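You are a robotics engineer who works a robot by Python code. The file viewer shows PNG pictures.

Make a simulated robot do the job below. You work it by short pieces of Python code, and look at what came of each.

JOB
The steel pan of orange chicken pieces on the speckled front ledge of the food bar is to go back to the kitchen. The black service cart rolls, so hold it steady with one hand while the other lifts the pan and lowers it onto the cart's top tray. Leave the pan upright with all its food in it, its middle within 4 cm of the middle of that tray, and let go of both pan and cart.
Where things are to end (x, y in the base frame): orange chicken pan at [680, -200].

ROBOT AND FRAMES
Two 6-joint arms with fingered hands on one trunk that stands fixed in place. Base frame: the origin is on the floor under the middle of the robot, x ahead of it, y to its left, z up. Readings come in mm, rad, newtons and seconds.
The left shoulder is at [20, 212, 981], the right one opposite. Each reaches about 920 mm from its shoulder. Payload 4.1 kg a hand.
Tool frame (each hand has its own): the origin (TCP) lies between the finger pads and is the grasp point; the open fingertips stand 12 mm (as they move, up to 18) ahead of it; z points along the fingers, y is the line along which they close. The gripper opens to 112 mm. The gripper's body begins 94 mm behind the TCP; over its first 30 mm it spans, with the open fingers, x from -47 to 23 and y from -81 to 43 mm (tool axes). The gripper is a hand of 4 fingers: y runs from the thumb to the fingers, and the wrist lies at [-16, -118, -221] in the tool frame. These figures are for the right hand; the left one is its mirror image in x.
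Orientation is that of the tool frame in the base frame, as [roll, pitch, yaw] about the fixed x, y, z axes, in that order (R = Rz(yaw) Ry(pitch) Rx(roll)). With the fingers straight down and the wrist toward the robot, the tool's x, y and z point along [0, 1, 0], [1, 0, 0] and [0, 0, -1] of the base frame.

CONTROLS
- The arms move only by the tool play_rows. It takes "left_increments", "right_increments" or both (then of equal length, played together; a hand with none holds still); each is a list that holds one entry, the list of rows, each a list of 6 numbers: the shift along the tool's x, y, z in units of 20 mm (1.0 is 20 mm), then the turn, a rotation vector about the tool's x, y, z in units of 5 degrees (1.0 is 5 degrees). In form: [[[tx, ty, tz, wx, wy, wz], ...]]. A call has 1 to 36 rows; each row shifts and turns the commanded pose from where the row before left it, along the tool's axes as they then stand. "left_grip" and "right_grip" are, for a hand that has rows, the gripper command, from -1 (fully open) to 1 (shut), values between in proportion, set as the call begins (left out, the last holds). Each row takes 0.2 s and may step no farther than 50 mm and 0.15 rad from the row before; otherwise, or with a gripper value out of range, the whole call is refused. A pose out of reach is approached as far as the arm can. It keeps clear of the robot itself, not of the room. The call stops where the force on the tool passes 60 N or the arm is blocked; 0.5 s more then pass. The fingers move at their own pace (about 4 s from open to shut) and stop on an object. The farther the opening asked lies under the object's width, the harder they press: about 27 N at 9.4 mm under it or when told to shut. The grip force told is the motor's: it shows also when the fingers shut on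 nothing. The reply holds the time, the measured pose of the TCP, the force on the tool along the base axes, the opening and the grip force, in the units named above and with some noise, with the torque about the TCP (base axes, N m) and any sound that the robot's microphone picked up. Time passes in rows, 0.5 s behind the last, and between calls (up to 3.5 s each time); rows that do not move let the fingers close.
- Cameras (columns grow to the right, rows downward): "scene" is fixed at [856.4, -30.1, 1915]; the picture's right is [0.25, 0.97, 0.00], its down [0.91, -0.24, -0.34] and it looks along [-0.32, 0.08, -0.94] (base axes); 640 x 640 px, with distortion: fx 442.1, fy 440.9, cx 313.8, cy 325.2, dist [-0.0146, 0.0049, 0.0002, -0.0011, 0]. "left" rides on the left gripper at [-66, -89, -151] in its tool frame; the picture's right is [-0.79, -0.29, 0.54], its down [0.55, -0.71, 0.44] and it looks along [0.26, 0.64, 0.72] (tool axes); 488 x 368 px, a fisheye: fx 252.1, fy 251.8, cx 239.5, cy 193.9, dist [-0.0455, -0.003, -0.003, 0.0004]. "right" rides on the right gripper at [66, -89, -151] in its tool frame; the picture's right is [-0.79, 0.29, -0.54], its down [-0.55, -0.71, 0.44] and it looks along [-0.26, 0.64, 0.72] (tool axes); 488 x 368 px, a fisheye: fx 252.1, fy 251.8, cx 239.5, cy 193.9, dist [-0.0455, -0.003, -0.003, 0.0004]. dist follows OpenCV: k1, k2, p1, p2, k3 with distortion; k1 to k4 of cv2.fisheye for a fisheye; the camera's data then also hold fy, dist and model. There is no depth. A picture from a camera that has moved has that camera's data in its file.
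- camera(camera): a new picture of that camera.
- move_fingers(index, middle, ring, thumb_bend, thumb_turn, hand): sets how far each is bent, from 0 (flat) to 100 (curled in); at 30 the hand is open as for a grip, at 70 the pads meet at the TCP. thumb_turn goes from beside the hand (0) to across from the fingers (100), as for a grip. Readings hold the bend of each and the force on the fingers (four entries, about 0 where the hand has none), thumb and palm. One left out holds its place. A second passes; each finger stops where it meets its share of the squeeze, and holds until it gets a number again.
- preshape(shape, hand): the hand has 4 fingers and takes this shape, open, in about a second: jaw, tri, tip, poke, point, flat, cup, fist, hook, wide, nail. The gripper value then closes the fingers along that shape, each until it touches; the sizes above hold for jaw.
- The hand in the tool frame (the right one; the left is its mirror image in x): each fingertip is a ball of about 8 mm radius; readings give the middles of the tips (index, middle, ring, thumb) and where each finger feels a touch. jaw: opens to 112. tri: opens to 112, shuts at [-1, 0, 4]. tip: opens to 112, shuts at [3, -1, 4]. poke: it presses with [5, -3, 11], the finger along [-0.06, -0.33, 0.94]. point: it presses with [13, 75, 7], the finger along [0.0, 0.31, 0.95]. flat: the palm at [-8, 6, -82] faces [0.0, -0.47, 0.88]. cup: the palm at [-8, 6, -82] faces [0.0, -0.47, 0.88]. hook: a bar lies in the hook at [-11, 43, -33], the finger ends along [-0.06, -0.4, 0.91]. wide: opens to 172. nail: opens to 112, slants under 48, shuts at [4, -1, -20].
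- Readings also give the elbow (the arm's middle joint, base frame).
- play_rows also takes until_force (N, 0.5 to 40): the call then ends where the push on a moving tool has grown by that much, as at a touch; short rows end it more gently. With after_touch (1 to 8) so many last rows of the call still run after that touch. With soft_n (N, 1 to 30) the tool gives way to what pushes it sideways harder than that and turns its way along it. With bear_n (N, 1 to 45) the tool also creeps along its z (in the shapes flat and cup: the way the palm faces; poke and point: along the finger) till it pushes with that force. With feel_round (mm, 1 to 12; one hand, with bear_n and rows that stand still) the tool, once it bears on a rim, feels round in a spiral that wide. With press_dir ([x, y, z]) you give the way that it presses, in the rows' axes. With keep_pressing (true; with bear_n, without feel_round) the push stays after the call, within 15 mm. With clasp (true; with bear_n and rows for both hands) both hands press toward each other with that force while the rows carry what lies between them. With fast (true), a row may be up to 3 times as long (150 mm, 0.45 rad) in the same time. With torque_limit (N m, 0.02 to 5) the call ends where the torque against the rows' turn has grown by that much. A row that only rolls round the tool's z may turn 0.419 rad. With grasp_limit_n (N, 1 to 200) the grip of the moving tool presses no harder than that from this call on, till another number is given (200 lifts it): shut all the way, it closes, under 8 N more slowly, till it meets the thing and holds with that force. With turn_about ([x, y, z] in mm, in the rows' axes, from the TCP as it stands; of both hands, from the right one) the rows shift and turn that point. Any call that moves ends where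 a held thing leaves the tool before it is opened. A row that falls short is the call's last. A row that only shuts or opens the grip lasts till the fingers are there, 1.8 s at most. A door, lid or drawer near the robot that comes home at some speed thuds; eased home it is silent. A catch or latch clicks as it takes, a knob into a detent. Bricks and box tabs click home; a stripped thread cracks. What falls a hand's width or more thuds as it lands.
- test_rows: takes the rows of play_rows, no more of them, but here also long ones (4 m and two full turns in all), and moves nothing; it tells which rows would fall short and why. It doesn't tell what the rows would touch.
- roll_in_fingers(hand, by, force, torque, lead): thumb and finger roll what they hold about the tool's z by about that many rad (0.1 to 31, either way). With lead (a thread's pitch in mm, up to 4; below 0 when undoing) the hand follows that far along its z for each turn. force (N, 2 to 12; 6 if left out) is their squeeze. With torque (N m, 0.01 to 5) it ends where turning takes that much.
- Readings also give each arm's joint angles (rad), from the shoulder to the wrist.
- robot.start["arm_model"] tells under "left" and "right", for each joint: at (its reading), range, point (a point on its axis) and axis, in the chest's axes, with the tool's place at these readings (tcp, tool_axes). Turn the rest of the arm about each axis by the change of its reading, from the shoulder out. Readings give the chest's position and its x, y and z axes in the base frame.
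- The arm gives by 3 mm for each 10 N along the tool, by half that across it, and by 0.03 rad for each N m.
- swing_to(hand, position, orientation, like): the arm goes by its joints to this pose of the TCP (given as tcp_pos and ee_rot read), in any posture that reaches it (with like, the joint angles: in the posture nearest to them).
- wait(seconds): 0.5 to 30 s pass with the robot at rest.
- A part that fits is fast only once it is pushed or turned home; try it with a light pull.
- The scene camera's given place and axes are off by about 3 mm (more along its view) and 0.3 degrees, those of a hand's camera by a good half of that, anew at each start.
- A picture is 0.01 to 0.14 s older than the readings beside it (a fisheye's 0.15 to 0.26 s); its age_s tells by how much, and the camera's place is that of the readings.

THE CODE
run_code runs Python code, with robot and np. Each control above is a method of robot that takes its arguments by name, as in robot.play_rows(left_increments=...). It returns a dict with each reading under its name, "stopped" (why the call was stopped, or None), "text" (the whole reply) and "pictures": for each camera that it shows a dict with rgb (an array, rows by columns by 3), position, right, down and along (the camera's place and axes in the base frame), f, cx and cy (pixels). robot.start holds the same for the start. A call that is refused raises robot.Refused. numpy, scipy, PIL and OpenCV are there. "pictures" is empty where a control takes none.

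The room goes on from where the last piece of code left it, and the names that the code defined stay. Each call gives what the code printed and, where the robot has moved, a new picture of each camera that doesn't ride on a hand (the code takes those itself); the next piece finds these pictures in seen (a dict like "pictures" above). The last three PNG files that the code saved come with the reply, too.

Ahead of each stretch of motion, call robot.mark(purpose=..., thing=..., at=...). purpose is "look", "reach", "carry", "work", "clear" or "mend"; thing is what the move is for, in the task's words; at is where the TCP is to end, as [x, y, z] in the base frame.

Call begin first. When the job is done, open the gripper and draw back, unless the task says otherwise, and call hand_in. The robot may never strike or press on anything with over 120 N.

Request:
begin()

```text
The code runs in /workdir/runs/start0.
time: 0.0
left_tcp_pos: [411.2, 213.7, 1156.8]
left_ee_rot: [-3.141, 0.001, 1.656]
left_wrist_force: [0.1, 0.2, 0.6]
left_wrist_torque: [-0.02, 0.01, 0.0]
left_grip_width: 111.7
left_gripper_force: 0.1
left_shape: jaw
left_bend: [30.0, 30.0, 30.0, 30.0, 97.0]
left_finger forces: [0.0, 0.0, 0.1, 0.0, 0.0, 0.1]
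left_fingertips: [[-11.8, 62.7, 3.2], [11.0, 64.4, 4.7], [34.1, 64.1, -0.7], [0.1, -64.8, 1.2]]
left_joint angles: [-0.588, -0.082, 0.0, 1.923, -0.768, 1.042, 0.867]
left_elbow: [25.9, 337.8, 1333.2]
right_tcp_pos: [474.0, -136.1, 1146.5]
right_ee_rot: [3.141, -0.003, 1.655]
right_wrist_force: [0.4, -0.2, 0.8]
right_wrist_torque: [-0.03, -0.01, 0.01]
right_grip_width: 111.7
right_gripper_force: 0.1
right_shape: jaw
right_bend: [30.0, 30.0, 30.0, 30.0, 97.0]
right_finger forces: [0.1, 0.1, 0.1, 0.1, 0.0, 0.1]
right_fingertips: [[12.1, 62.8, 4.8], [-11.1, 63.8, 3.6], [-34.4, 64.4, 0.4], [0.4, -64.6, 2.4]]
right_joint angles: [-0.611, 0.141, 0.0, 1.756, -0.712, 0.941, 0.752]
right_elbow: [93.5, -287.8, 1342.5]
chest position: [0.3, -0.6, 980.0]
chest axes: [[1.0, 0.0, 0.0], [0.0, 1.0, 0.0], [0.0, 0.0, 1.0]]
at 0 s; pictures: scene
```

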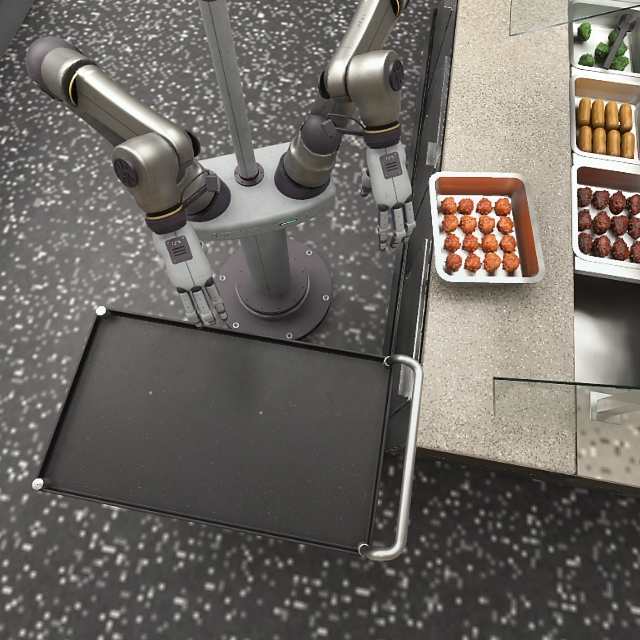

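```python
from PIL import Image
import cv2, json
print(robot.start.keys())
print(robot.start['arm_model'])
p=robot.start['pictures']['scene']
print({k:v for k,v in p.items() if k!='rgb'})
S0=p
Image.fromarray(p['rgb']).resize((1280,1280),Image.LANCZOS).save('s0.png')
L0=robot.camera(camera='left')['pictures']['left']
R0=robot.camera(camera='right')['pictures']['right']
print({k:v for k,v in L0.items() if k!='rgb'})
print({k:v for k,v in R0.items() if k!='rgb'})
Image.fromarray(L0['rgb']).resize((976,736),Image.LANCZOS).save('l0.png')
Image.fromarray(R0['rgb']).resize((976,736),Image.LANCZOS).save('r0.png')
```

```text
dict_keys(['stopped', 'text', 'time', 'left_tcp_pos', 'left_ee_rot', 'left_wrist_force', 'left_wrist_torque', 'left_grip_width', 'left_gripper_force', 'left_shape', 'left_bend', 'left_finger forces', 'left_fingertips', 'left_joint angles', 'left_elbow', 'right_tcp_pos', 'right_ee_rot', 'right_wrist_force', 'right_wrist_torque', 'right_grip_width', 'right_gripper_force', 'right_shape', 'right_bend', 'right_finger forces', 'right_fingertips', 'right_joint angles', 'right_elbow', 'chest position', 'chest axes', 'pictures', 'arm_model'])
{'left': {'at': [-0.58905, -0.08255, 0.0, 1.92283, -0.76742, 1.04283, 0.8676], 'range': [[-2.25147, 2.25147], [-1.46608, 2.05949], [0.0, 0.0], [0.03491, 2.56563], [-2.86234, 2.86234], [-2.00713, 2.00713], [-3.00197, 3.00197]], 'point': [[20.0, 156.6, -151.4], [20.0, 211.9, 0.0], [12.3, 254.9, 102.8], [24.6, 337.3, 352.3], [104.7, 290.8, 381.1], [292.3, 220.8, 397.1], [334.3, 224.3, 341.2]], 'axis': [[0.0, 0.3429, 0.9394], [0.5556, 0.7811, -0.2851], [0.0, 0.0, 0.0], [0.5556, 0.7811, -0.2851], [-0.8015, 0.5943, 0.0665], [0.5535, 0.6952, 0.4587], [-0.5993, -0.0499, 0.799]], 'slides': [False, False, False, False, False, False, False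], 'tcp': [411.4, 214.2, 175.7], 'tool_axes': [[-0.0832, 0.9965, -0.0002], [0.9966, 0.0832, -0.0005], [-0.0005, -0.0002, -1.0]]}, 'right': {'at': [-0.61104, 0.14172, 0.0, 1.75563, -0.71262, 0.94038, 0.75171], 'range': [[-2.25147, 2.25147], [-1.46608, 2.05949], [0.0, 0.0], [0.03491, 2.56563], [-2.86234, 2.86234], [-2.00713, 2.00713], [-3.00197, 3.00197]], 'point': [[20.0, -156.6, -151.4], [20.0, -211.9, 0.0], [32.9, -241.3, 107.0], [92.5, -288.8, 358.7], [171.8, -238.6, 383.0], [357.8, -162.7, 386.8], [399.8, -159.1, 330.9]], 'axis': [[0.0, 0.3429, -0.9394], [-0.5737, 0.7694, 0.2808], [0.0, 0.0, 0.0], [-0.5737, 0.7694, 0.2808], [0.7758, 0.6205, -0.115], [-0.6059, 0.6815, -0.4104], [0.5997, 0.0523, -0.7986]], 'slides': [False, False, False, False, False, False, False], 'tcp': [474.2, -136.0, 165.4], 'tool_axes': [[-0.0856, 0.9963, 0.0009], [0.9963, 0.0856, 0.0001], [0.0001, 0.0009, -1.0]]}}
{'position': array([ 856.4,  -30.1, 1915. ]), 'right': array([0.2521, 0.9677, 0.    ]), 'down': array([ 0.9117, -0.2375, -0.3353]), 'along': array([-0.3245,  0.0845, -0.9421]), 'f': 442.1, 'cx': 313.8, 'cy': 325.2, 'fy': 440.9, 'dist': array([-0.0146,  0.0049,  0.0002, -0.0011,  0.    ]), 'model': 'radial', 'age_s': 0.024}
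{'position': array([ 328.8,  141.2, 1308.4]), 'right': array([-0.2194, -0.814 , -0.5379]), 'down': array([-0.7547,  0.491 , -0.4351]), 'along': array([ 0.6183,  0.3106, -0.7219]), 'f': 252.1, 'cx': 239.5, 'cy': 193.9, 'fy': 251.8, 'dist': array([-0.0455, -0.003 , -0.003 ,  0.0004]), 'model': 'fisheye', 'age_s': 0.235}
{'position': array([ 380.6,  -76.9, 1295.7]), 'right': array([ 0.3524, -0.7654,  0.5385]), 'down': array([-0.6606, -0.6111, -0.4361]), 'along': array([ 0.6629, -0.202 , -0.7209]), 'f': 252.1, 'cx': 239.5, 'cy': 193.9, 'fy': 251.8, 'dist': array([-0.0455, -0.003 , -0.003 ,  0.0004]), 'model': 'fisheye', 'age_s': 0.208}
at 0 s; pictures: s0.png, l0.png, r0.png
```

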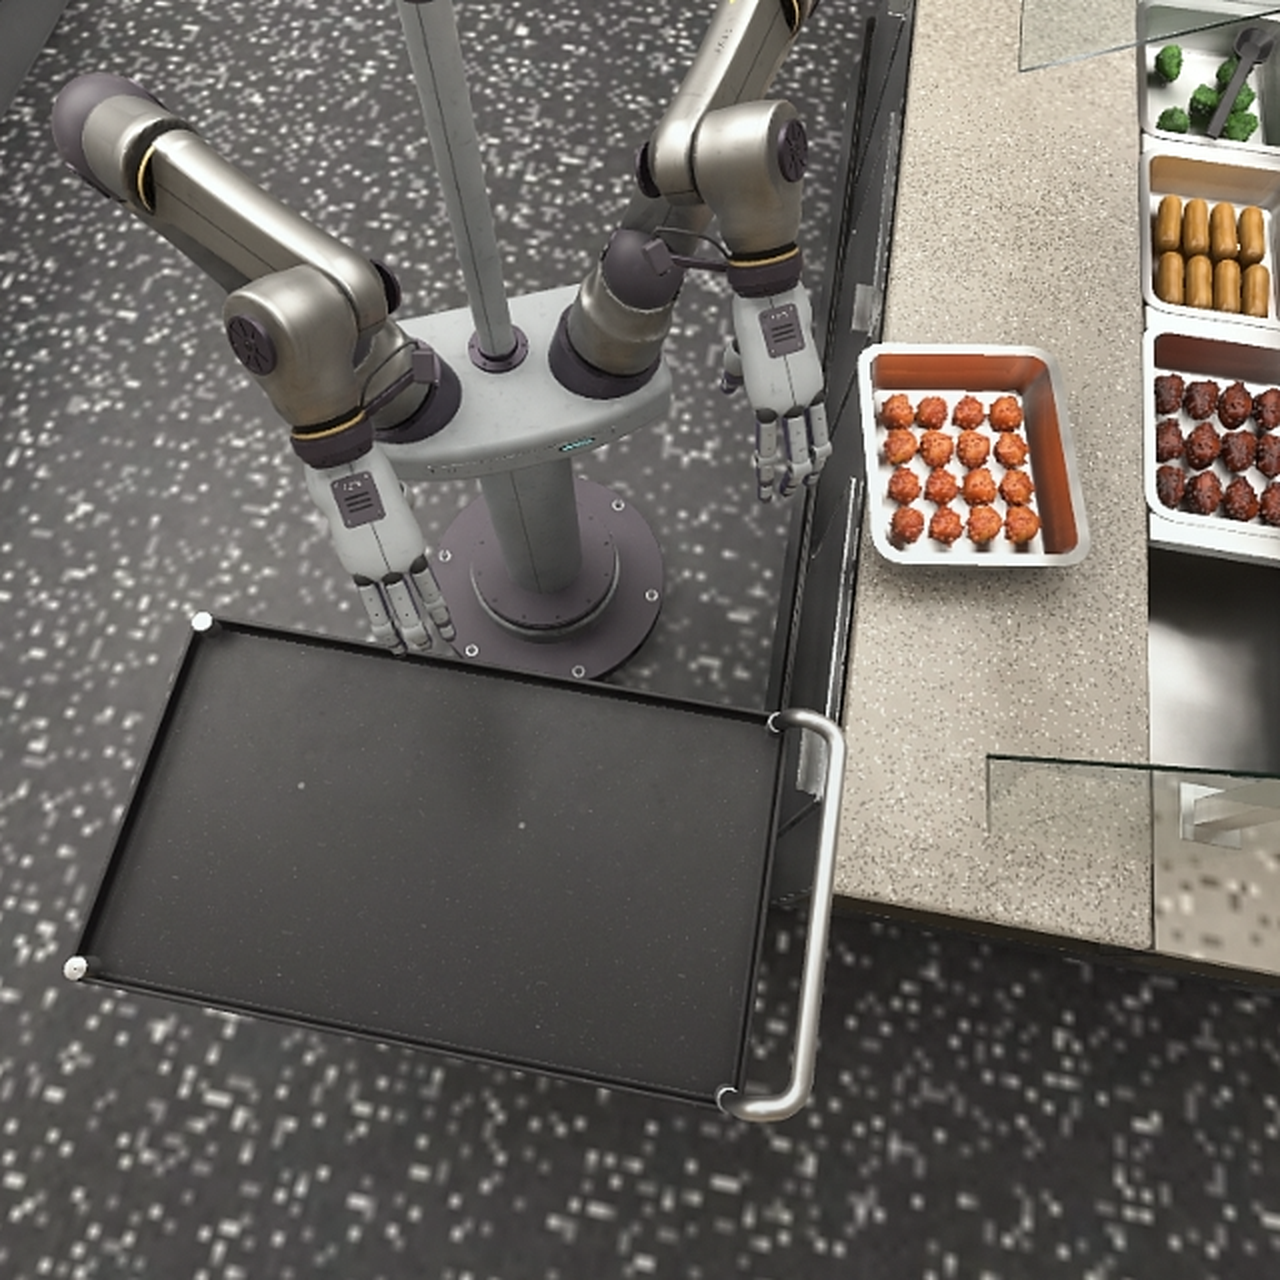

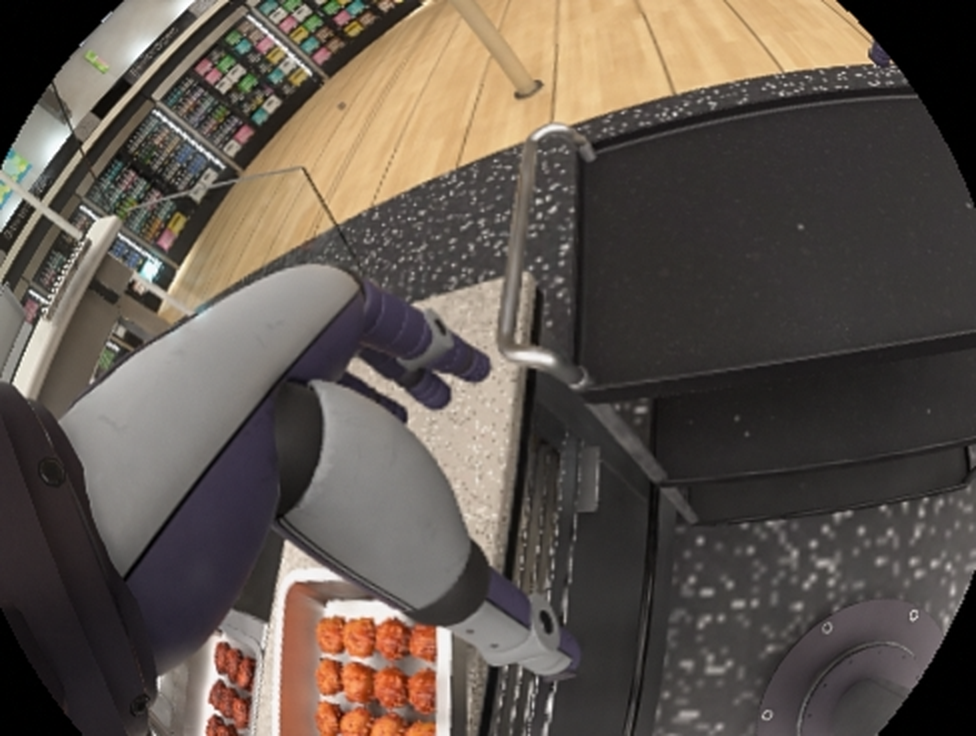

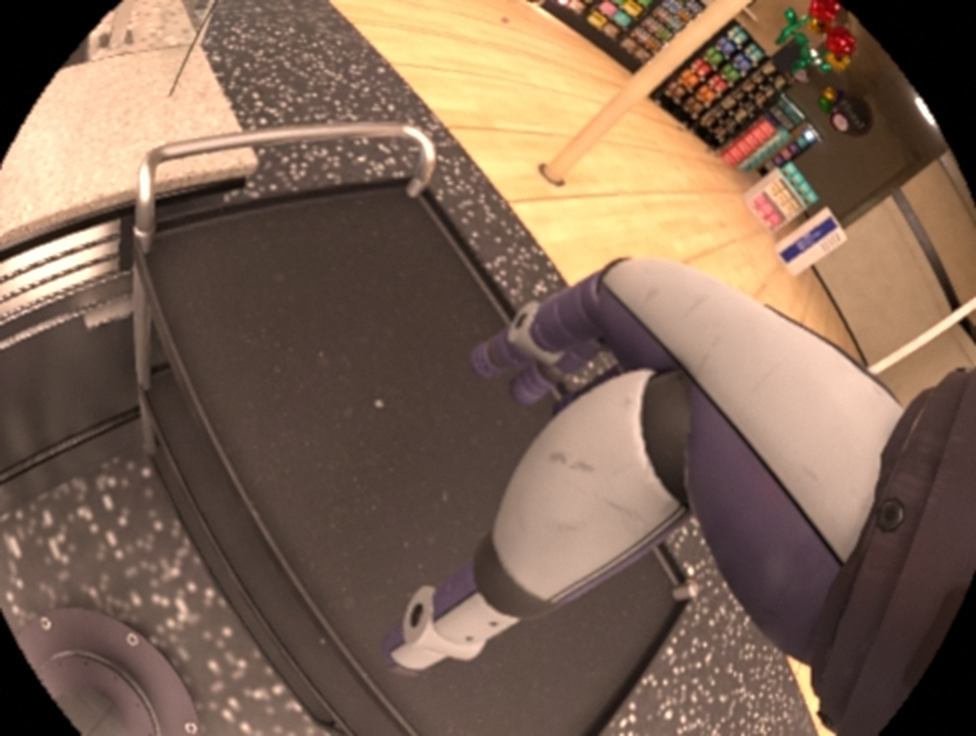

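```python
from scipy.spatial.transform import Rotation as Rot
def KD(c): return np.array([[c['f'],0,c['cx']],[0,c['fy'],c['cy']],[0,0,1.]]), np.array(c['dist'],float)
def Rc(c):
    M=np.array([c['right'],c['down'],c['along']]).T
    return M
def ray(c,uv):
    K,D=KD(c); pts=np.array(uv,float).reshape(1,1,2)
    n=(cv2.fisheye.undistortPoints(pts,K,D) if c['model']=='fisheye' else cv2.undistortPoints(pts,K,D))[0,0]
    d=Rc(c)@np.array([n[0],n[1],1.]); return np.array(c['position'],float), d/np.linalg.norm(d)
def proj(c,P):
    K,D=KD(c); P=np.array(P,float).reshape(-1,3); Q=(P-c['position'])@Rc(c)
    if c['model']=='fisheye':
        r=np.hypot(Q[:,0],Q[:,1]); th=np.arctan2(r,Q[:,2]); td=th*(1+D[0]*th**2+D[1]*th**4+D[2]*th**6+D[3]*th**8)
        return np.c_[K[0,0]*td*Q[:,0]/r+K[0,2],K[1,1]*td*Q[:,1]/r+K[1,2]]
    return cv2.projectPoints(Q.reshape(-1,1,3),np.zeros(3),np.zeros(3),K,D)[0].reshape(-1,2)
def onz(c,uv,z):
    o,d=ray(c,uv); return o+d*(z-o[2])/d[2]
def tri(*obs):
    A=np.zeros((3,3));b=np.zeros(3);rs=[ray(c,uv) for c,uv in obs]
    for o,d in rs:
        M=np.eye(3)-np.outer(d,d);A+=M;b+=M@o
    P=np.linalg.solve(A,b)
    return P.round(1),[round(float(np.linalg.norm(np.cross(P-o,d))),1) for o,d in rs]
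def crop(c,box,s,name,grid=10,pts=None,gam=1.0):
    x0,y0,x1,y1=box
    im=c['rgb'][y0:y1,x0:x1]
    if gam!=1: im=(255*(im/255.)**gam).astype(np.uint8)
    im=cv2.resize(im,None,fx=s,fy=s,interpolation=cv2.INTER_CUBIC)
    f=lambda u,v:(int(round((u-x0+.5)*s-.5)),int(round((v-y0+.5)*s-.5)))
    if grid:
        for u in range((x0//grid+1)*grid,x1,grid):
            X=f(u,0)[0]; cv2.line(im,(X,0),(X,7),(0,255,0),1)
            if u%(2*grid)==0: cv2.putText(im,str(u),(X-12,20),0,0.4,(0,255,0),1)
        for v in range((y0//grid+1)*grid,y1,grid):
            Y=f(0,v)[1]; cv2.line(im,(0,Y),(7,Y),(0,255,0),1)
            if v%(2*grid)==0: cv2.putText(im,str(v),(9,Y+4),0,0.4,(0,255,0),1)
    if pts is not None:
        for u,v in pts:
            if abs(u)<5000 and abs(v)<5000: cv2.circle(im,f(u,v),1,(0,255,255),-1)
    Image.fromarray(im).save(name)
np.set_printoptions(suppress=True,precision=3,linewidth=150)
crop(S0,(415,160,565,300),7,'a.png')
crop(L0,(120,270,260,368),7,'b.png')
crop(S0,(350,330,460,580),4,'c.png')
print(tri((S0,(387,360.5)),(L0,(290,191)),(R0,(71.5,122))))
print(tri((S0,(363,549.5)),(L0,(293.5,77)),(R0,(207,94.5))))
print(tri((S0,(260.5,412.5)),(L0,(400,113)),(R0,(189.5,201.5))))
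print(tri((S0,(37.5,484)),(R0,(342,295))))
```

```text
(array([633.9, 210.8, 870.3]), [4.2, 5.0, 7.2])
(array([1017.6,   39.6,  858.8]), [1.9, 2.6, 1.4])
(array([ 675. , -111.1,  858. ]), [2.3, 2.7, 2.1])
(array([ 710.9, -620.1,  870.6]), [7.8, 7.8])
at 0 s; pictures: a.png, b.png, c.png
```

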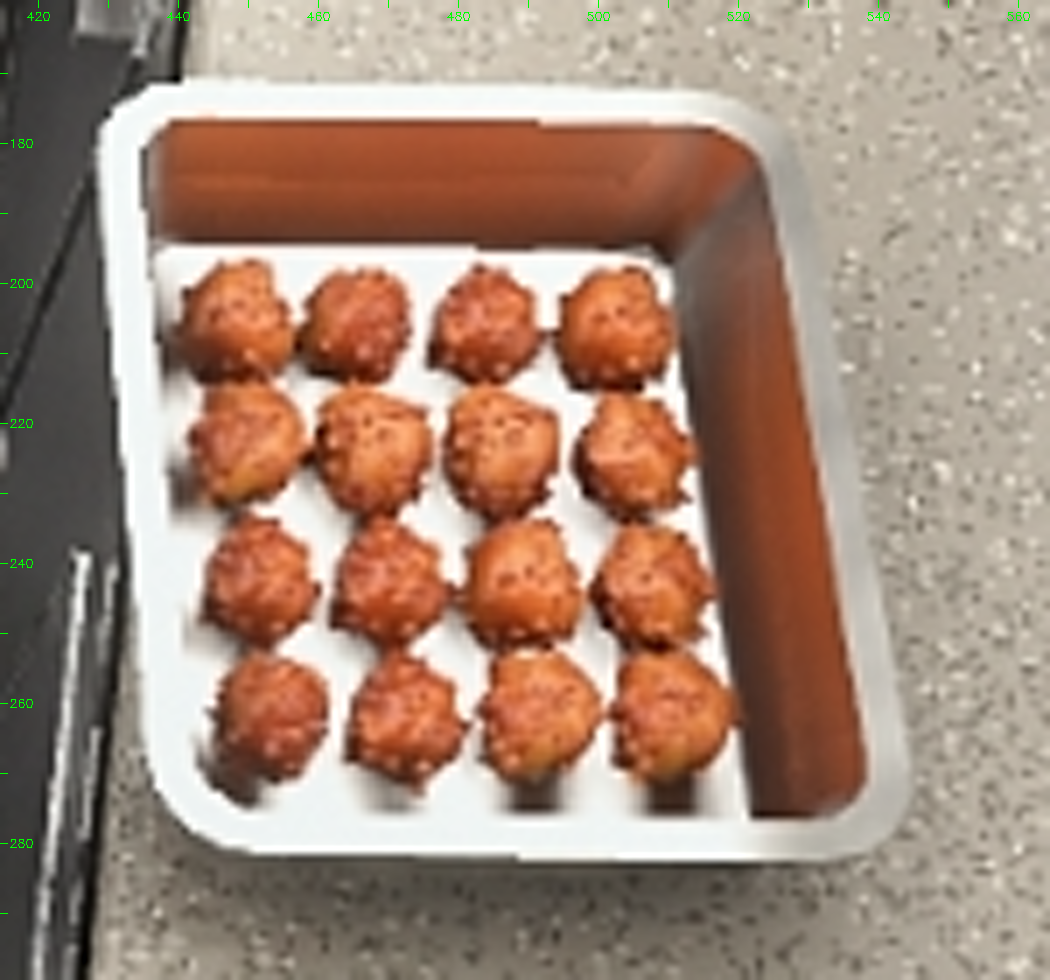

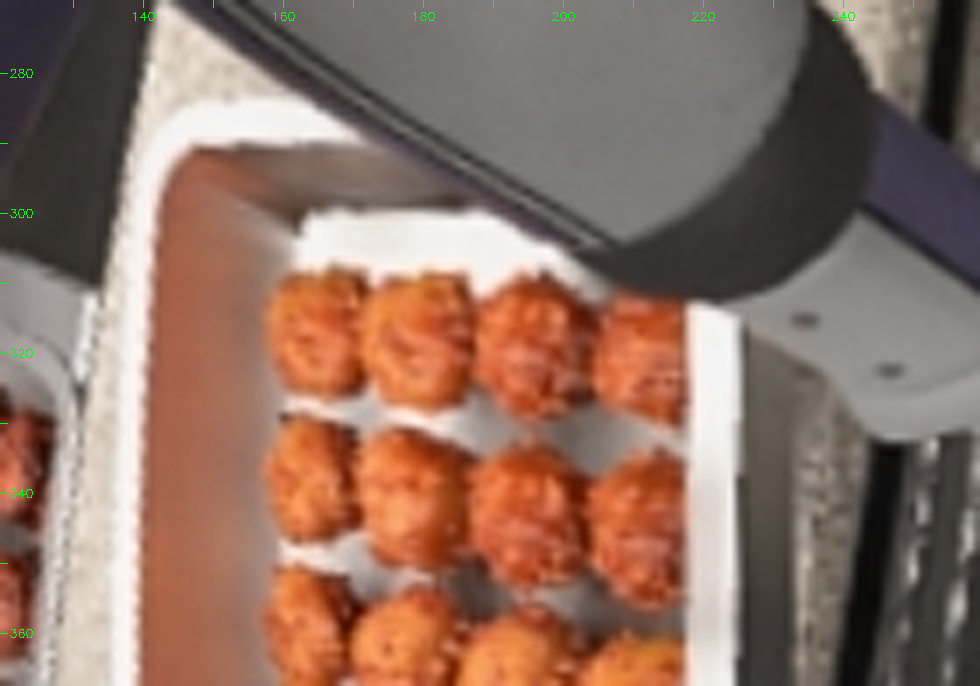

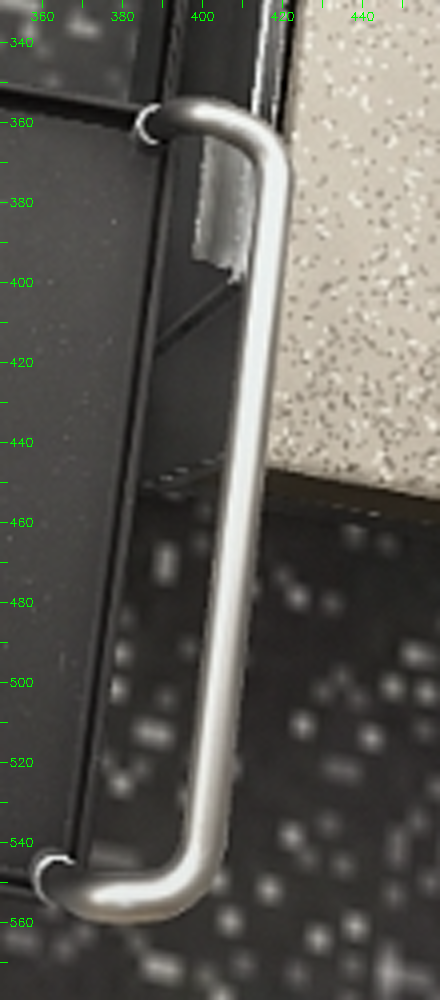

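```python
for a,b in [((510.5,261.5),(165,317)),((491.5,261.5),(179.5,318)),((472.5,262.5),(196,319)),((508,243),(164,338)),((489,243),(178.5,340.5)),((470,242.5),(195,343))]:
    print(tri((S0,a),(L0,b)))
print('rim corner inner',tri((S0,(536.5,274.5)),(L0,(145.5,292.5))))
print('rim corner outer',tri((S0,(542,279)),(L0,(142,287.5))))
print('ledge corner',tri((S0,(415,446)),(L0,(264,136)),(R0,(127,79))))
def ortho(c,z,box,res=1.0):
    x0,x1,y0,y1=box
    xs=np.arange(x1,x0,-res); ys=np.arange(y1,y0,-res)
    X,Y=np.meshgrid(xs,ys,indexing='ij')
    uv=proj(c,np.c_[X.ravel(),Y.ravel(),np.full(X.size,z)]).astype(np.float32).reshape(X.shape+(2,))
    im=cv2.remap(c['rgb'],uv[...,0],uv[...,1],cv2.INTER_CUBIC)
    for x in range((x0//50+1)*50,x1,50):
        r=int((x1-x)/res); cv2.line(im,(0,r),(8,r),(0,255,0),1); cv2.putText(im,str(x),(10,r+4),0,0.4,(0,255,0),1)
    for y in range((y0//50+1)*50,y1,50):
        r=int((y1-y)/res); cv2.line(im,(r,0),(r,8),(0,255,0),1); cv2.putText(im,str(y),(r-12,20),0,0.4,(0,255,0),1)
    return im
box=(150,650,250,700)
rows=[]
for z in (900,930,960):
    a=ortho(S0,z,box);b=ortho(L0,z,box)
    rows.append(np.hstack([a,b,(a//2+b//2)]))
Image.fromarray(np.vstack(rows)).save('a.png')
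box=(250,1100,-700,400)
Image.fromarray(ortho(S0,865,box)).save('b.png')
```

```text
(array([467.9, 592.6, 901.5]), [2.8, 2.8])
(array([455.3, 545.1, 900.7]), [3.0, 3.0])
(array([443.4, 499.5, 896.2]), [2.3, 2.3])
(array([415.8, 608.2, 900.9]), [2.9, 2.9])
(array([402.7, 560.4, 900.2]), [2.7, 2.7])
(array([389. , 512.1, 900.5]), [2.9, 2.9])
rim corner inner (array([531.8, 617.4, 936.9]), [4.1, 4.1])
rim corner outer (array([547. , 624.2, 940.5]), [3.0, 3.0])
ledge corner (array([838.8, 216.5, 869.3]), [2.7, 3.2, 4.2])
at 0 s; pictures: a.png, b.png
```

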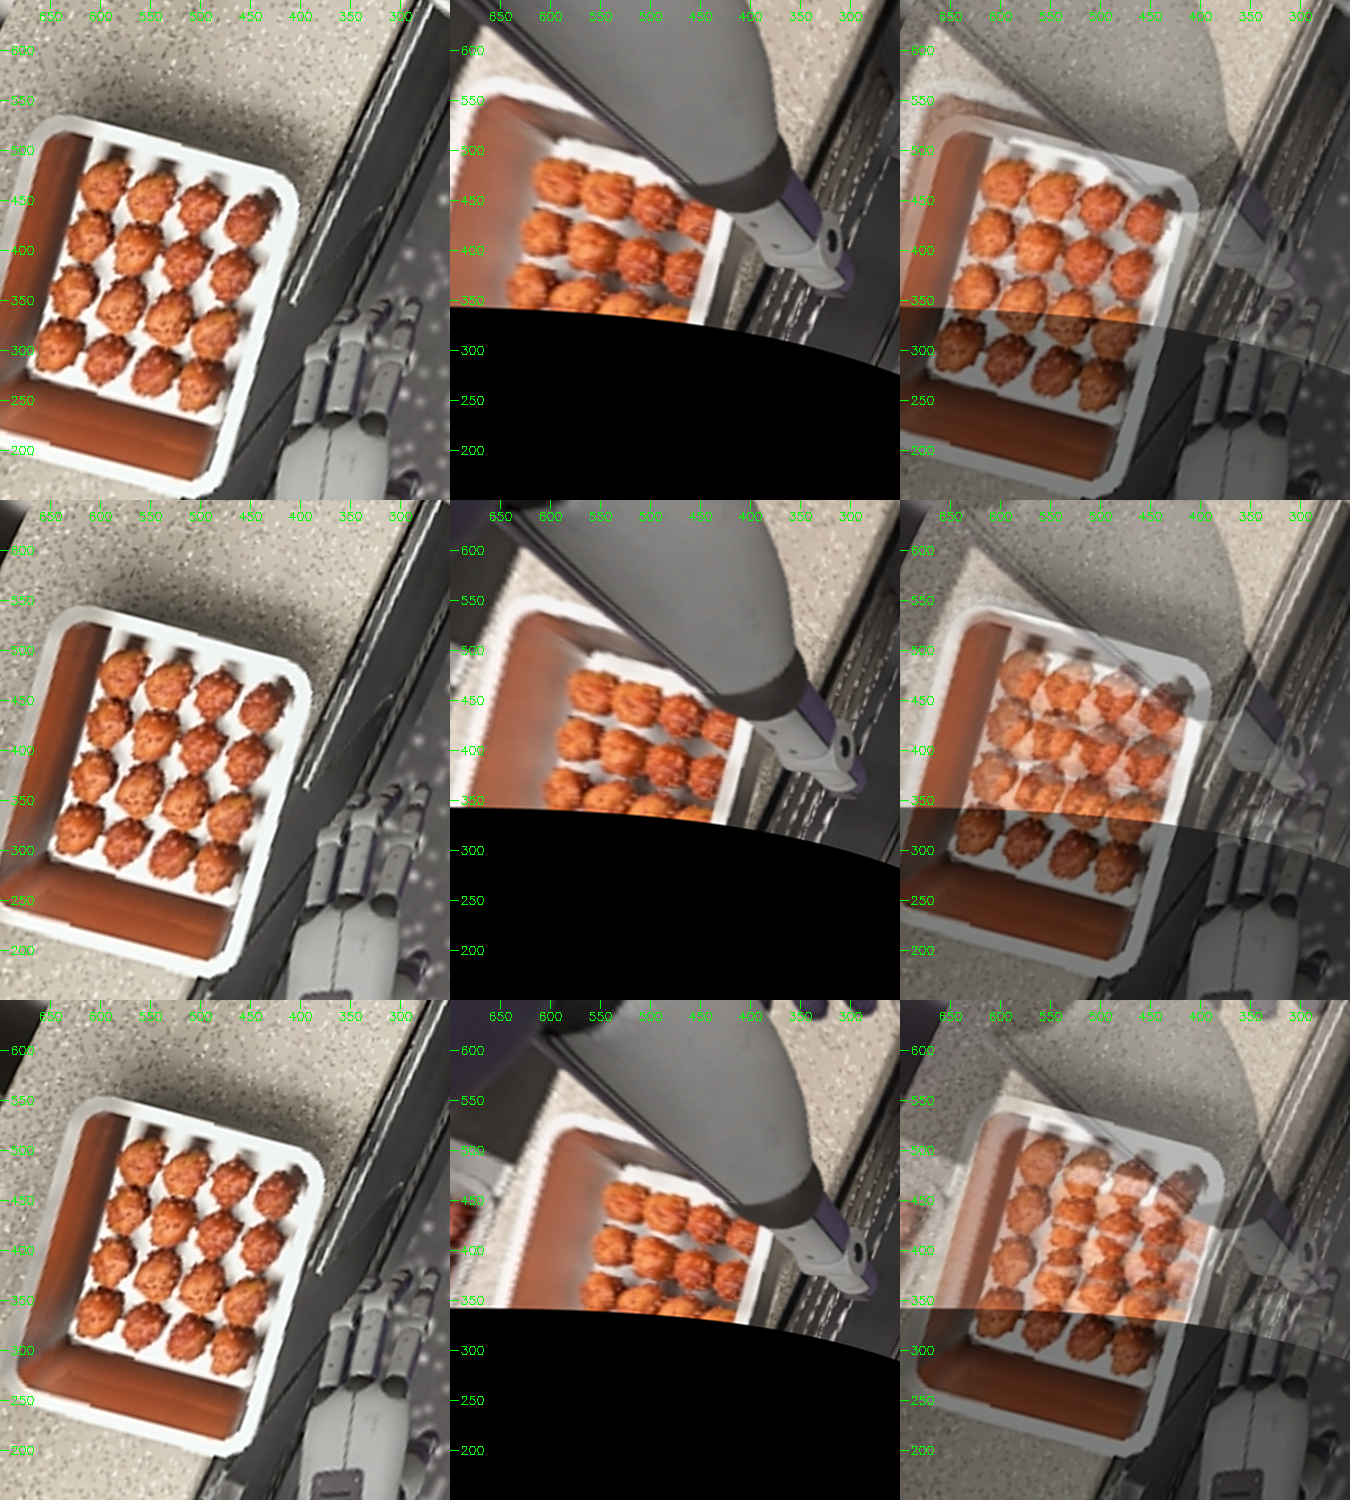

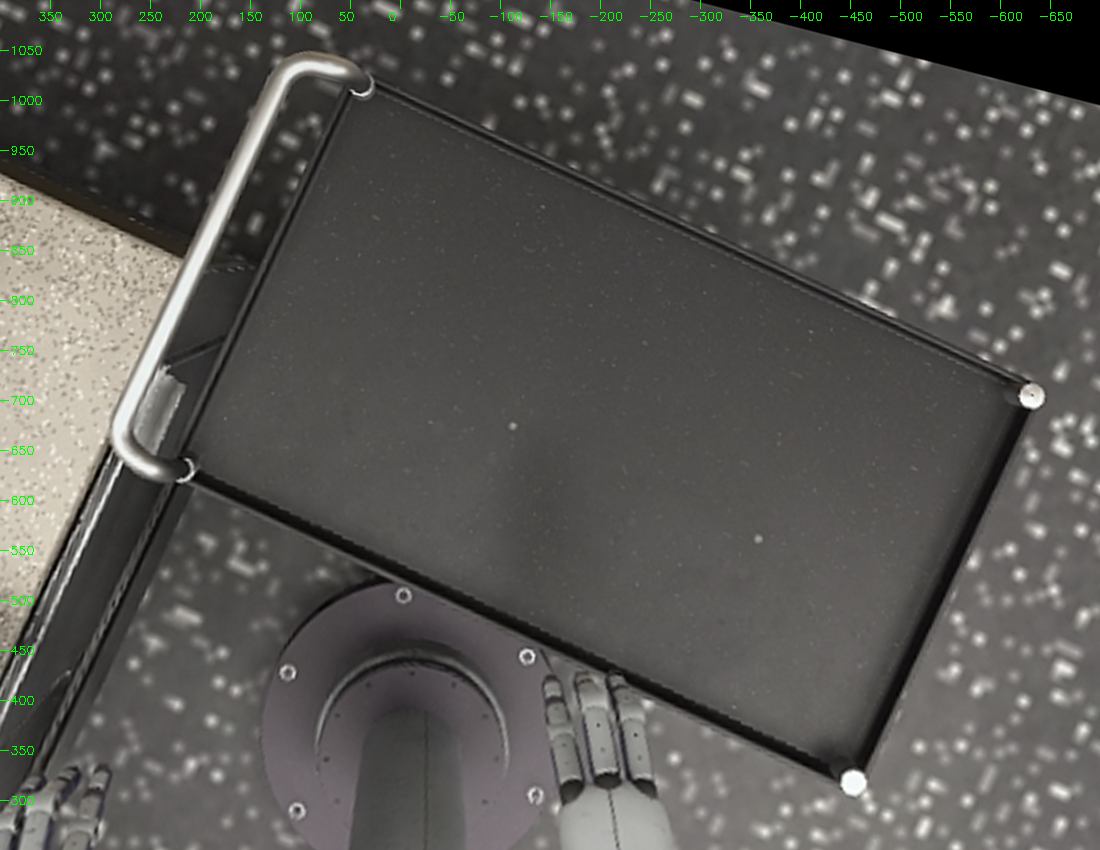

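```python
crop(L0,(190,110,320,368),4,'a.png')
crop(R0,(0,40,240,368),4,'b.png',gam=0.7)
crop(L0,(260,30,488,280),5,'c.png',gam=0.6)
```

```text
at 0 s; pictures: a.png, b.png, c.png
```

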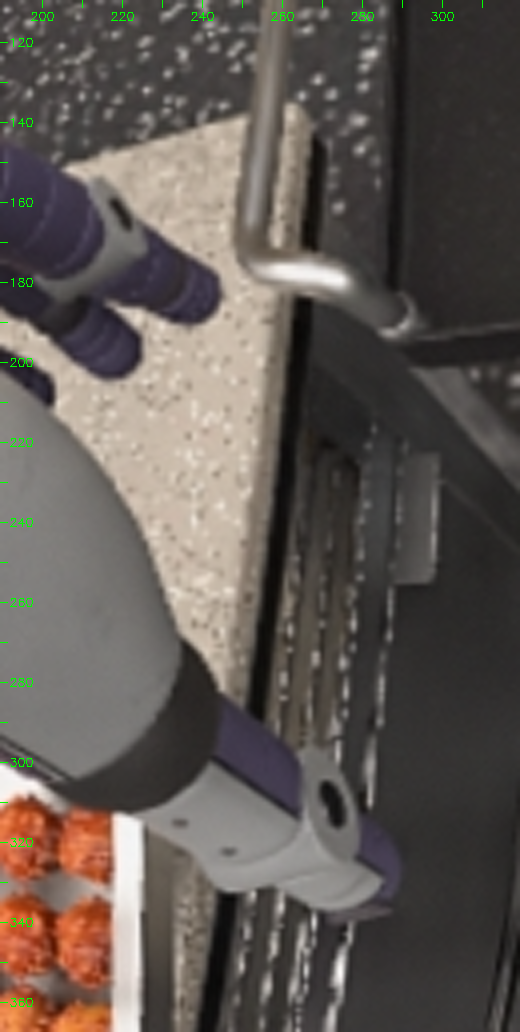

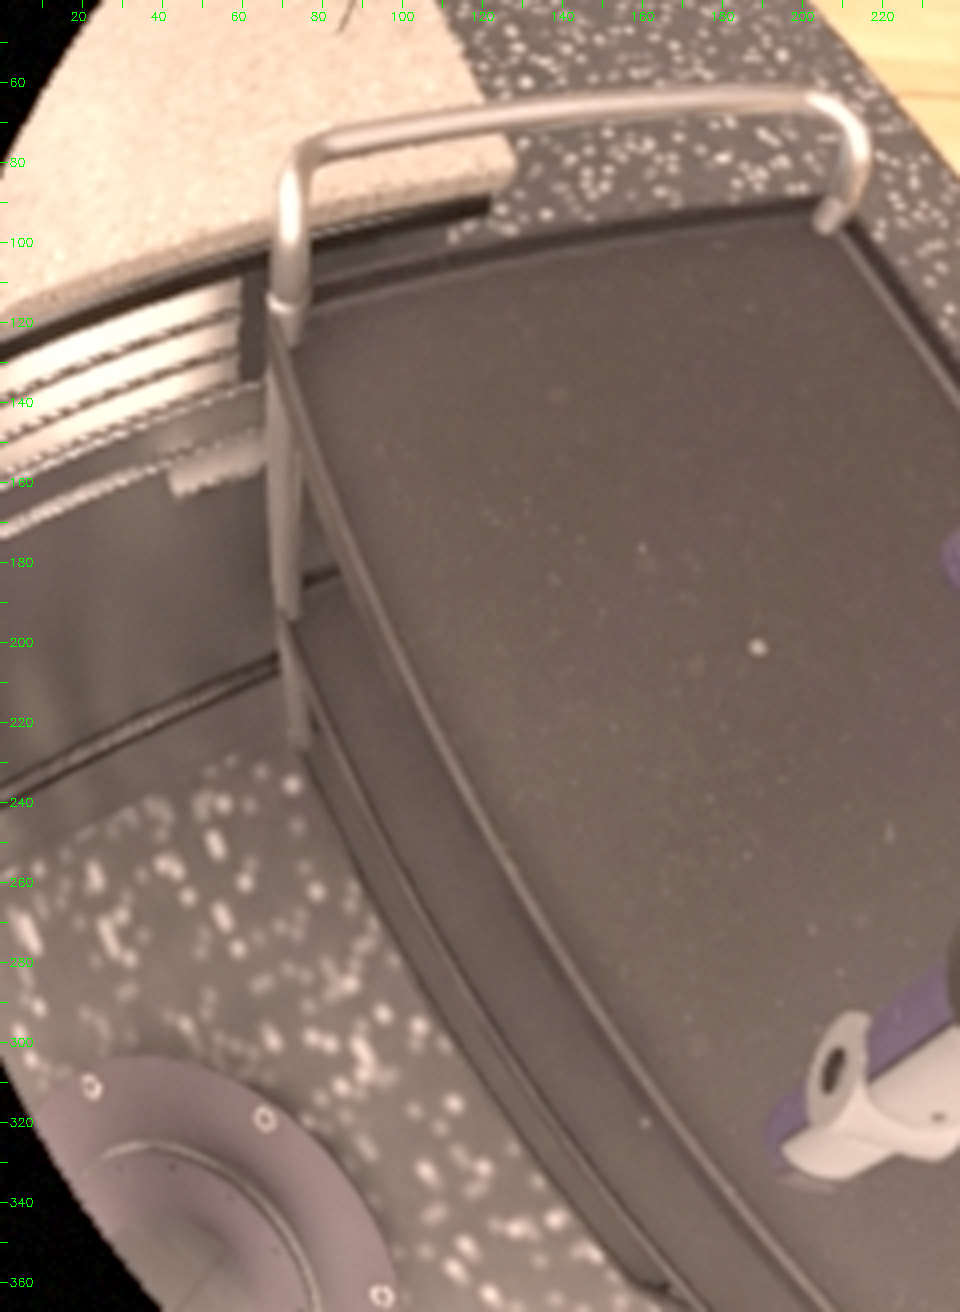

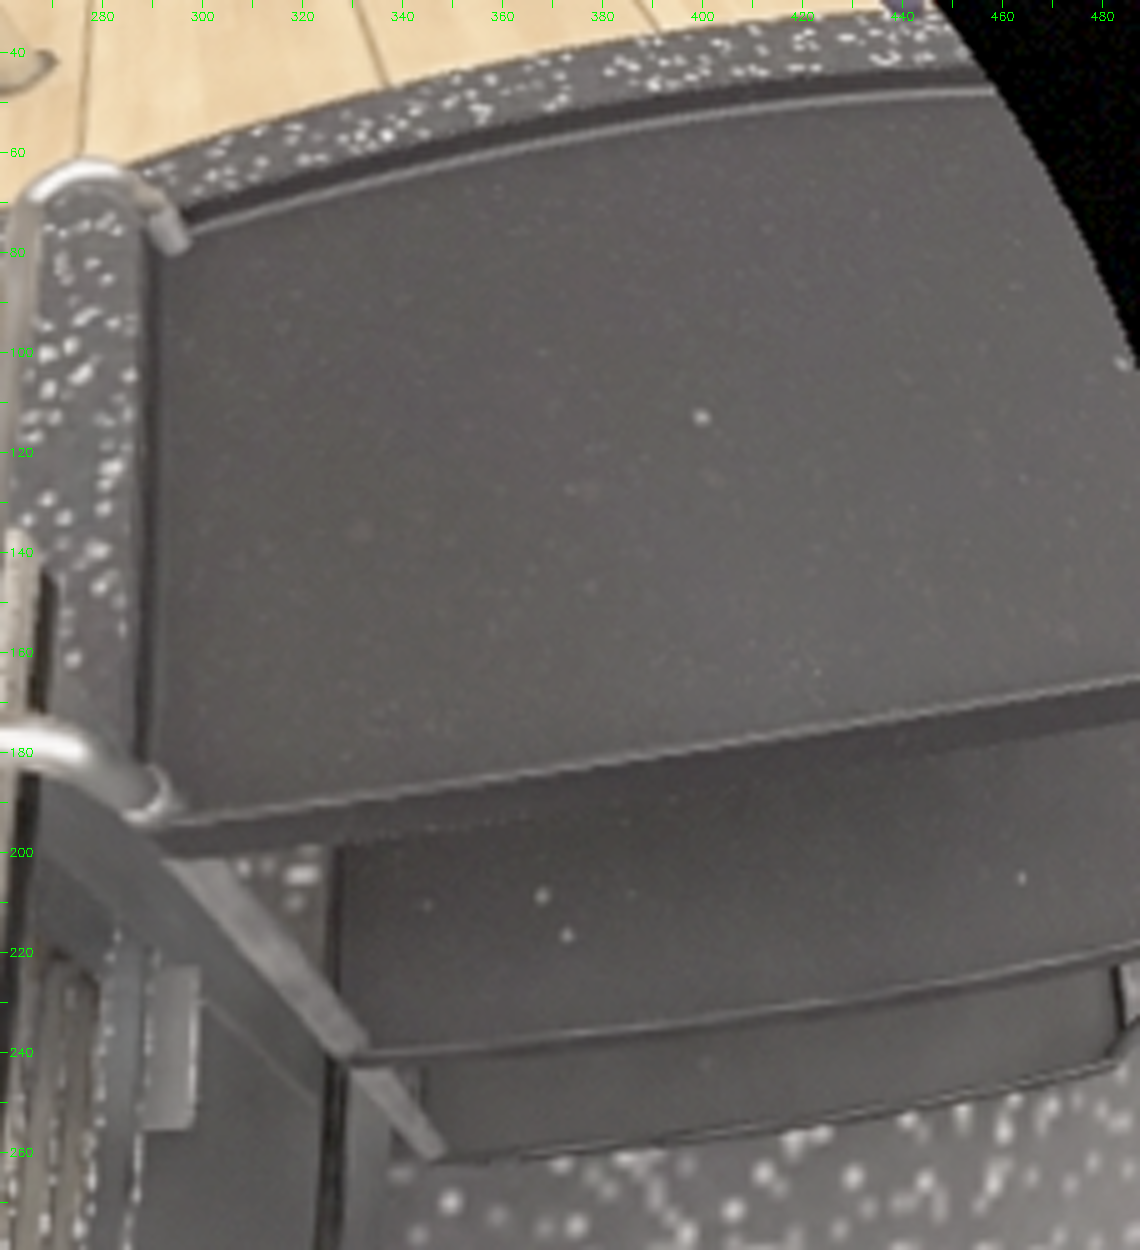

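```python
print(tri((S0,(387.5,360.5)),(L0,(288,188.5)),(R0,(71.5,114))))
print(tri((S0,(363,549.5)),(L0,(291.5,72)),(R0,(209,90))))
print('dot2',tri((S0,(150.2,392.5)),(L0,(484,102)),(R0,(189.5,201.5)))[0], tri((S0,(150.2,392.5)),(L0,(484,102))))
for z in (870,880,890,900):
    P=np.array([onz(S0,u,z) for u in [(387.5,360.5),(363,549.5),(37.5,484),(101,311)]]);print(z,P[:,:2].round().tolist(),P.mean(0))
# horizontal line fit from several views
from scipy.optimize import least_squares
def hline(obs,z0=880):
    def res(p):
        a,d,z=p; n=np.array([np.cos(a),np.sin(a),0]); t=np.array([-np.sin(a),np.cos(a),0]); P0=n*d+[0,0,z]
        r=[]
        for c,uv in obs:
            o,dd=ray(c,uv); m=np.cross(t,dd); r.append((o-P0)@m/np.linalg.norm(m))
        return r
    c,uv=obs[0];A=onz(c,uv,z0);B=onz(*obs[1],z0);t=(B-A)/np.linalg.norm(B-A);a=np.arctan2(-t[0],t[1])
    s=least_squares(res,[a,A@[np.cos(a),np.sin(a),0],z0]);return np.degrees(s.x[0]).round(2),s.x[1:].round(1),s.fun.round(1)
print('near rim top',hline([(L0,(300,193.3)),(L0,(480,166.5)),(L0,(400,179)),(R0,(80,155)),(R0,(125,252)),(R0,(200,360)),(S0,(350,352.3)),(S0,(150,317))]))
print('handle',hline([(S0,(416,390)),(S0,(402,530)),(L0,(253,165)),(L0,(263,90)),(R0,(100,72.5)),(R0,(190,64.5))],950))
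print('ledge edge',hline([(S0,(423,350)),(S0,(450,70)),(L0,(258,200)),(L0,(247,270)),(R0,(10,110)),(R0,(100,82.5))]))
crop(S0,(80,295,240,345),7,'a.png',gam=0.6)
crop(S0,(240,325,400,375),7,'b.png',gam=0.6)
```

```text
(array([635.4, 211.5, 886.3]), [1.5, 2.7, 2.9])
(array([1013.5,   39.1,  880.7]), [2.6, 1.0, 1.7])
dot2 [ 560.8 -209.4 1002. ] (array([ 561.9, -358.2,  856.8]), [3.0, 3.0])
870 [[631.0, 215.0], [1015.0, 37.0], [706.0, -628.0], [323.0, -450.0]] [ 668.717 -206.621  870.   ]
880 [[633.0, 212.0], [1014.0, 36.0], [708.0, -622.0], [328.0, -446.0]] [ 670.513 -204.932  880.   ]
890 [[635.0, 210.0], [1012.0, 36.0], [709.0, -617.0], [333.0, -442.0]] [ 672.309 -203.243  890.   ]
900 [[637.0, 208.0], [1011.0, 35.0], [711.0, -611.0], [338.0, -438.0]] [ 674.105 -201.553  900.   ]
near rim top (np.float64(154.99), array([-478.8,  873.2]), array([-2. , -1.6, -1.9,  3. ,  3.2,  1.6, -1.1, -1.7]))
handle (np.float64(-114.63), array([-521.9,  932.9]), array([-0.5,  0.2,  0.6, -0. , -0.1, -0.3]))
ledge edge (np.float64(65.23), array([537.8, 882.1]), array([-1.8, -0.5,  4.3,  0.7,  1. , -4. ]))
at 0 s; pictures: a.png, b.png
```

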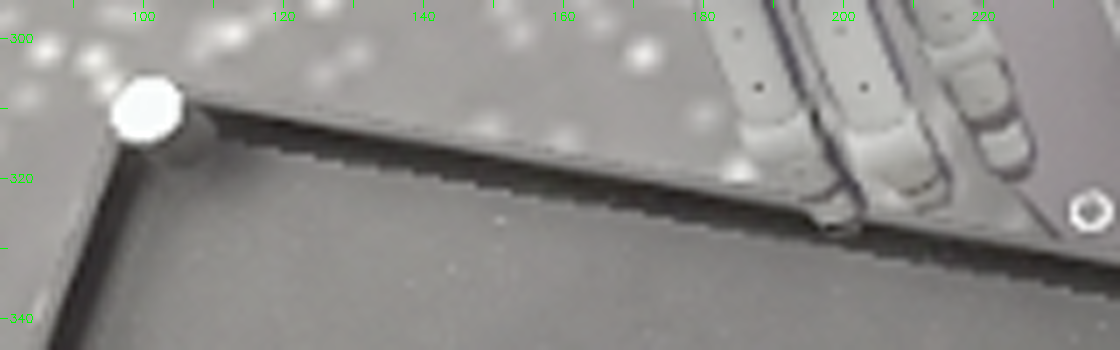

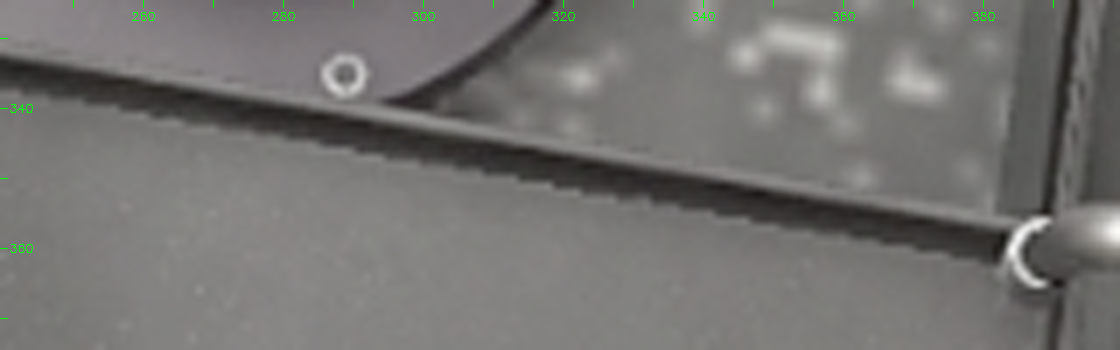

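```python
AM=robot.start['arm_model']; CH=np.array([0,0,980.5])
def fk(h,q,pts=False):
    m=AM[h]; R=np.eye(3); t=np.zeros(3); P=[]
    for i in range(7):
        p=np.array(m['point'][i]); P.append(R@p+t+CH)
        a=np.array(m['axis'][i])
        if not a.any(): continue
        Ri=Rot.from_rotvec(a/np.linalg.norm(a)*(q[i]-m['at'][i])).as_matrix()
        t=R@(p-Ri@p)+t; R=R@Ri
    T=Rot.from_matrix(np.array(m['tool_axes']).T).as_matrix()
    out=(R@np.array(m['tcp'])+t+CH, R@T)
    return out+(np.array(P),) if pts else out
IDX=[0,1,3,4,5,6]
def ik(h,p,R,q0=None):
    m=AM[h]; q0=np.array(m['at'] if q0 is None else q0,float); rg=np.array(m['range'])[IDX]
    def f(x):
        q=np.zeros(7);q[IDX]=x; pp,RR=fk(h,q)
        return np.r_[pp-p,200*Rot.from_matrix(RR@R.T).as_rotvec()]
    s=least_squares(f,np.clip(q0[IDX],rg[:,0]+1e-3,rg[:,1]-1e-3),bounds=(rg[:,0],rg[:,1]))
    q=np.zeros(7);q[IDX]=s.x; return q,float(np.linalg.norm(s.fun))
def ikall(h,p,R):
    out=[]
    for a in (-2.5,-1,1,2.5):
      for b in (-1,1):
        for c in (-2.5,0,2.5):
            q0=np.array(AM[h]['at']);q0[4:]=[a,b,c]
            az=np.arctan2(p[1]-(212 if h=='left' else -212),p[0]-20); q0[0]=az*(1 if h=='left' else -1); q0[1]=0.4
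            q,e=ik(h,p,R,q0)
            if e<1 and not any(np.abs(q-o).max()<0.05 for o in out): out.append(q)
    return out
def dirv(a): a=np.radians(a); return np.array([np.cos(a),np.sin(a),0])
UP=np.array([0,0,1.])
def ori(az,tilt):
    # tool y toward azimuth az; tilt>0 leans the fingers (z) toward az
    d=dirv(az);t=np.radians(tilt); z=-UP*np.cos(t)+d*np.sin(t); y=d*np.cos(t)+UP*np.sin(t)
    return np.array([np.cross(y,z),y,z]).T
def pose(r,h): return np.array(r[h+'_tcp_pos'],float),Rot.from_euler('xyz',r[h+'_ee_rot']).as_matrix()
# pan rim fit (outer outline)
So=[(470,171.8),(505,172.5)],[(530.5,200),(541.5,255)],[(460,281.8),(525,282.4)],[(429.3,195),(434.5,255)]
for z in (935,940,945):
    E=[[onz(S0,u,z)[:2] for u in s] for s in So]
    C=[]
    for i in range(4):
        a,b=E[i];c,d=E[(i+1)%4]; s=np.linalg.solve(np.c_[b-a,c-d],c-a); C.append(a+s[0]*(b-a))
    C=np.array(C);print(z,C.round().tolist(),C.mean(0),[ (round(np.linalg.norm(C[i]-C[i-1])),round(np.degrees(np.arctan2(*(C[i]-C[i-1])[::-1])),1)) for i in range(4)])
print('near outer',hline([(S0,(429.3,195)),(S0,(434.5,255)),(L0,(225.3,320)),(L0,(224.7,365))],940))
print('far inner',hline([(S0,(526,200)),(S0,(536.8,260)),(L0,(140.5,320)),(L0,(139,360))],940))
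PC=np.array([370,548,0.]);
for nm,p,R in [('1 pick',PC-115*dirv(73.5)+900*UP,ori(253.5,-30)),('1 pick45',PC-115*dirv(73.5)+900*UP,ori(253.5,-45)),
  ('1 place',np.array([676,-202,880])-115*dirv(-25),ori(155,-30)),('1 place45',np.array([676,-202,880])-115*dirv(-25),ori(155,-45)),('1 place40 0',np.array([676,-202,880])-115*dirv(0),ori(180,-40)),
  ('2 pick',PC-115*dirv(73.5)+900*UP,ori(73.5,25)),
  ('5 pick',PC-145*dirv(-16.5)+900*UP,ori(-16.5,30)),('5 place',np.array([676,-202,880])-145*dirv(-25),ori(-25,30))]:
    print(nm,[q.round(2).tolist() for q in ikall('left',p,R)])
print('R',[q.round(2).tolist() for q in ikall('right',np.array([460,-512,870.]),ori(65,5))])
crop(S0,(145,220,245,340),8,'a.png');crop(S0,(345,135,430,260),8,'b.png');crop(L0,(110,110,310,350),4,'c.png')
```

```text
935 [[239.0, 721.0], [555.0, 639.0], [485.0, 377.0], [167.0, 466.0]] [361.701 550.632] [(265, np.float64(74.3)), (327, np.float64(-14.5)), (271, np.float64(-105.1)), (329, np.float64(164.4))]
940 [[242.0, 717.0], [557.0, 635.0], [487.0, 375.0], [171.0, 463.0]] [364.225 547.669] [(263, np.float64(74.3)), (325, np.float64(-14.5)), (270, np.float64(-105.1)), (328, np.float64(164.4))]
945 [[245.0, 713.0], [558.0, 632.0], [489.0, 373.0], [174.0, 461.0]] [366.749 544.706] [(262, np.float64(74.3)), (323, np.float64(-14.5)), (268, np.float64(-105.1)), (326, np.float64(164.4))]
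near outer (np.float64(-105.57), array([-494.3,  932.5]), array([-0.,  0., -0.,  0.]))
far inner (np.float64(-105.34), array([-748.6,  933.3]), array([-0.1,  0.1, -0.2,  0.2]))
1 pick [[0.24, 0.17, 0.0, 2.06, -0.3, 0.92, -1.91]]
1 pick45 [[0.13, 0.12, 0.0, 2.32, -0.74, 0.74, -1.43], [0.43, 0.15, 0.0, 2.04, 2.54, -0.8, 1.24]]
1 place []
1 place45 [[-0.76, 1.1, 0.0, 1.13, -0.34, 1.05, -2.65], [-0.57, 1.12, 0.0, 0.94, 2.8, -1.15, 0.26]]
1 place40 0 []
2 pick [[0.0, 0.31, 0.0, 2.39, 1.4, -1.32, -0.54]]
5 pick [[1.61, 0.31, 0.0, 2.08, -2.02, -1.34, 0.4], [1.48, 0.34, 0.0, 1.65, 1.12, 1.41, -2.34]]
5 place [[-0.74, 0.89, 0.0, 1.88, 0.64, -0.72, -0.62]]
R [[0.86, 0.65, 0.0, 1.25, -2.69, -1.32, 0.97], [0.65, 0.67, 0.0, 1.03, 0.44, 1.42, -1.9]]
at 0 s; pictures: a.png, b.png, c.png
```

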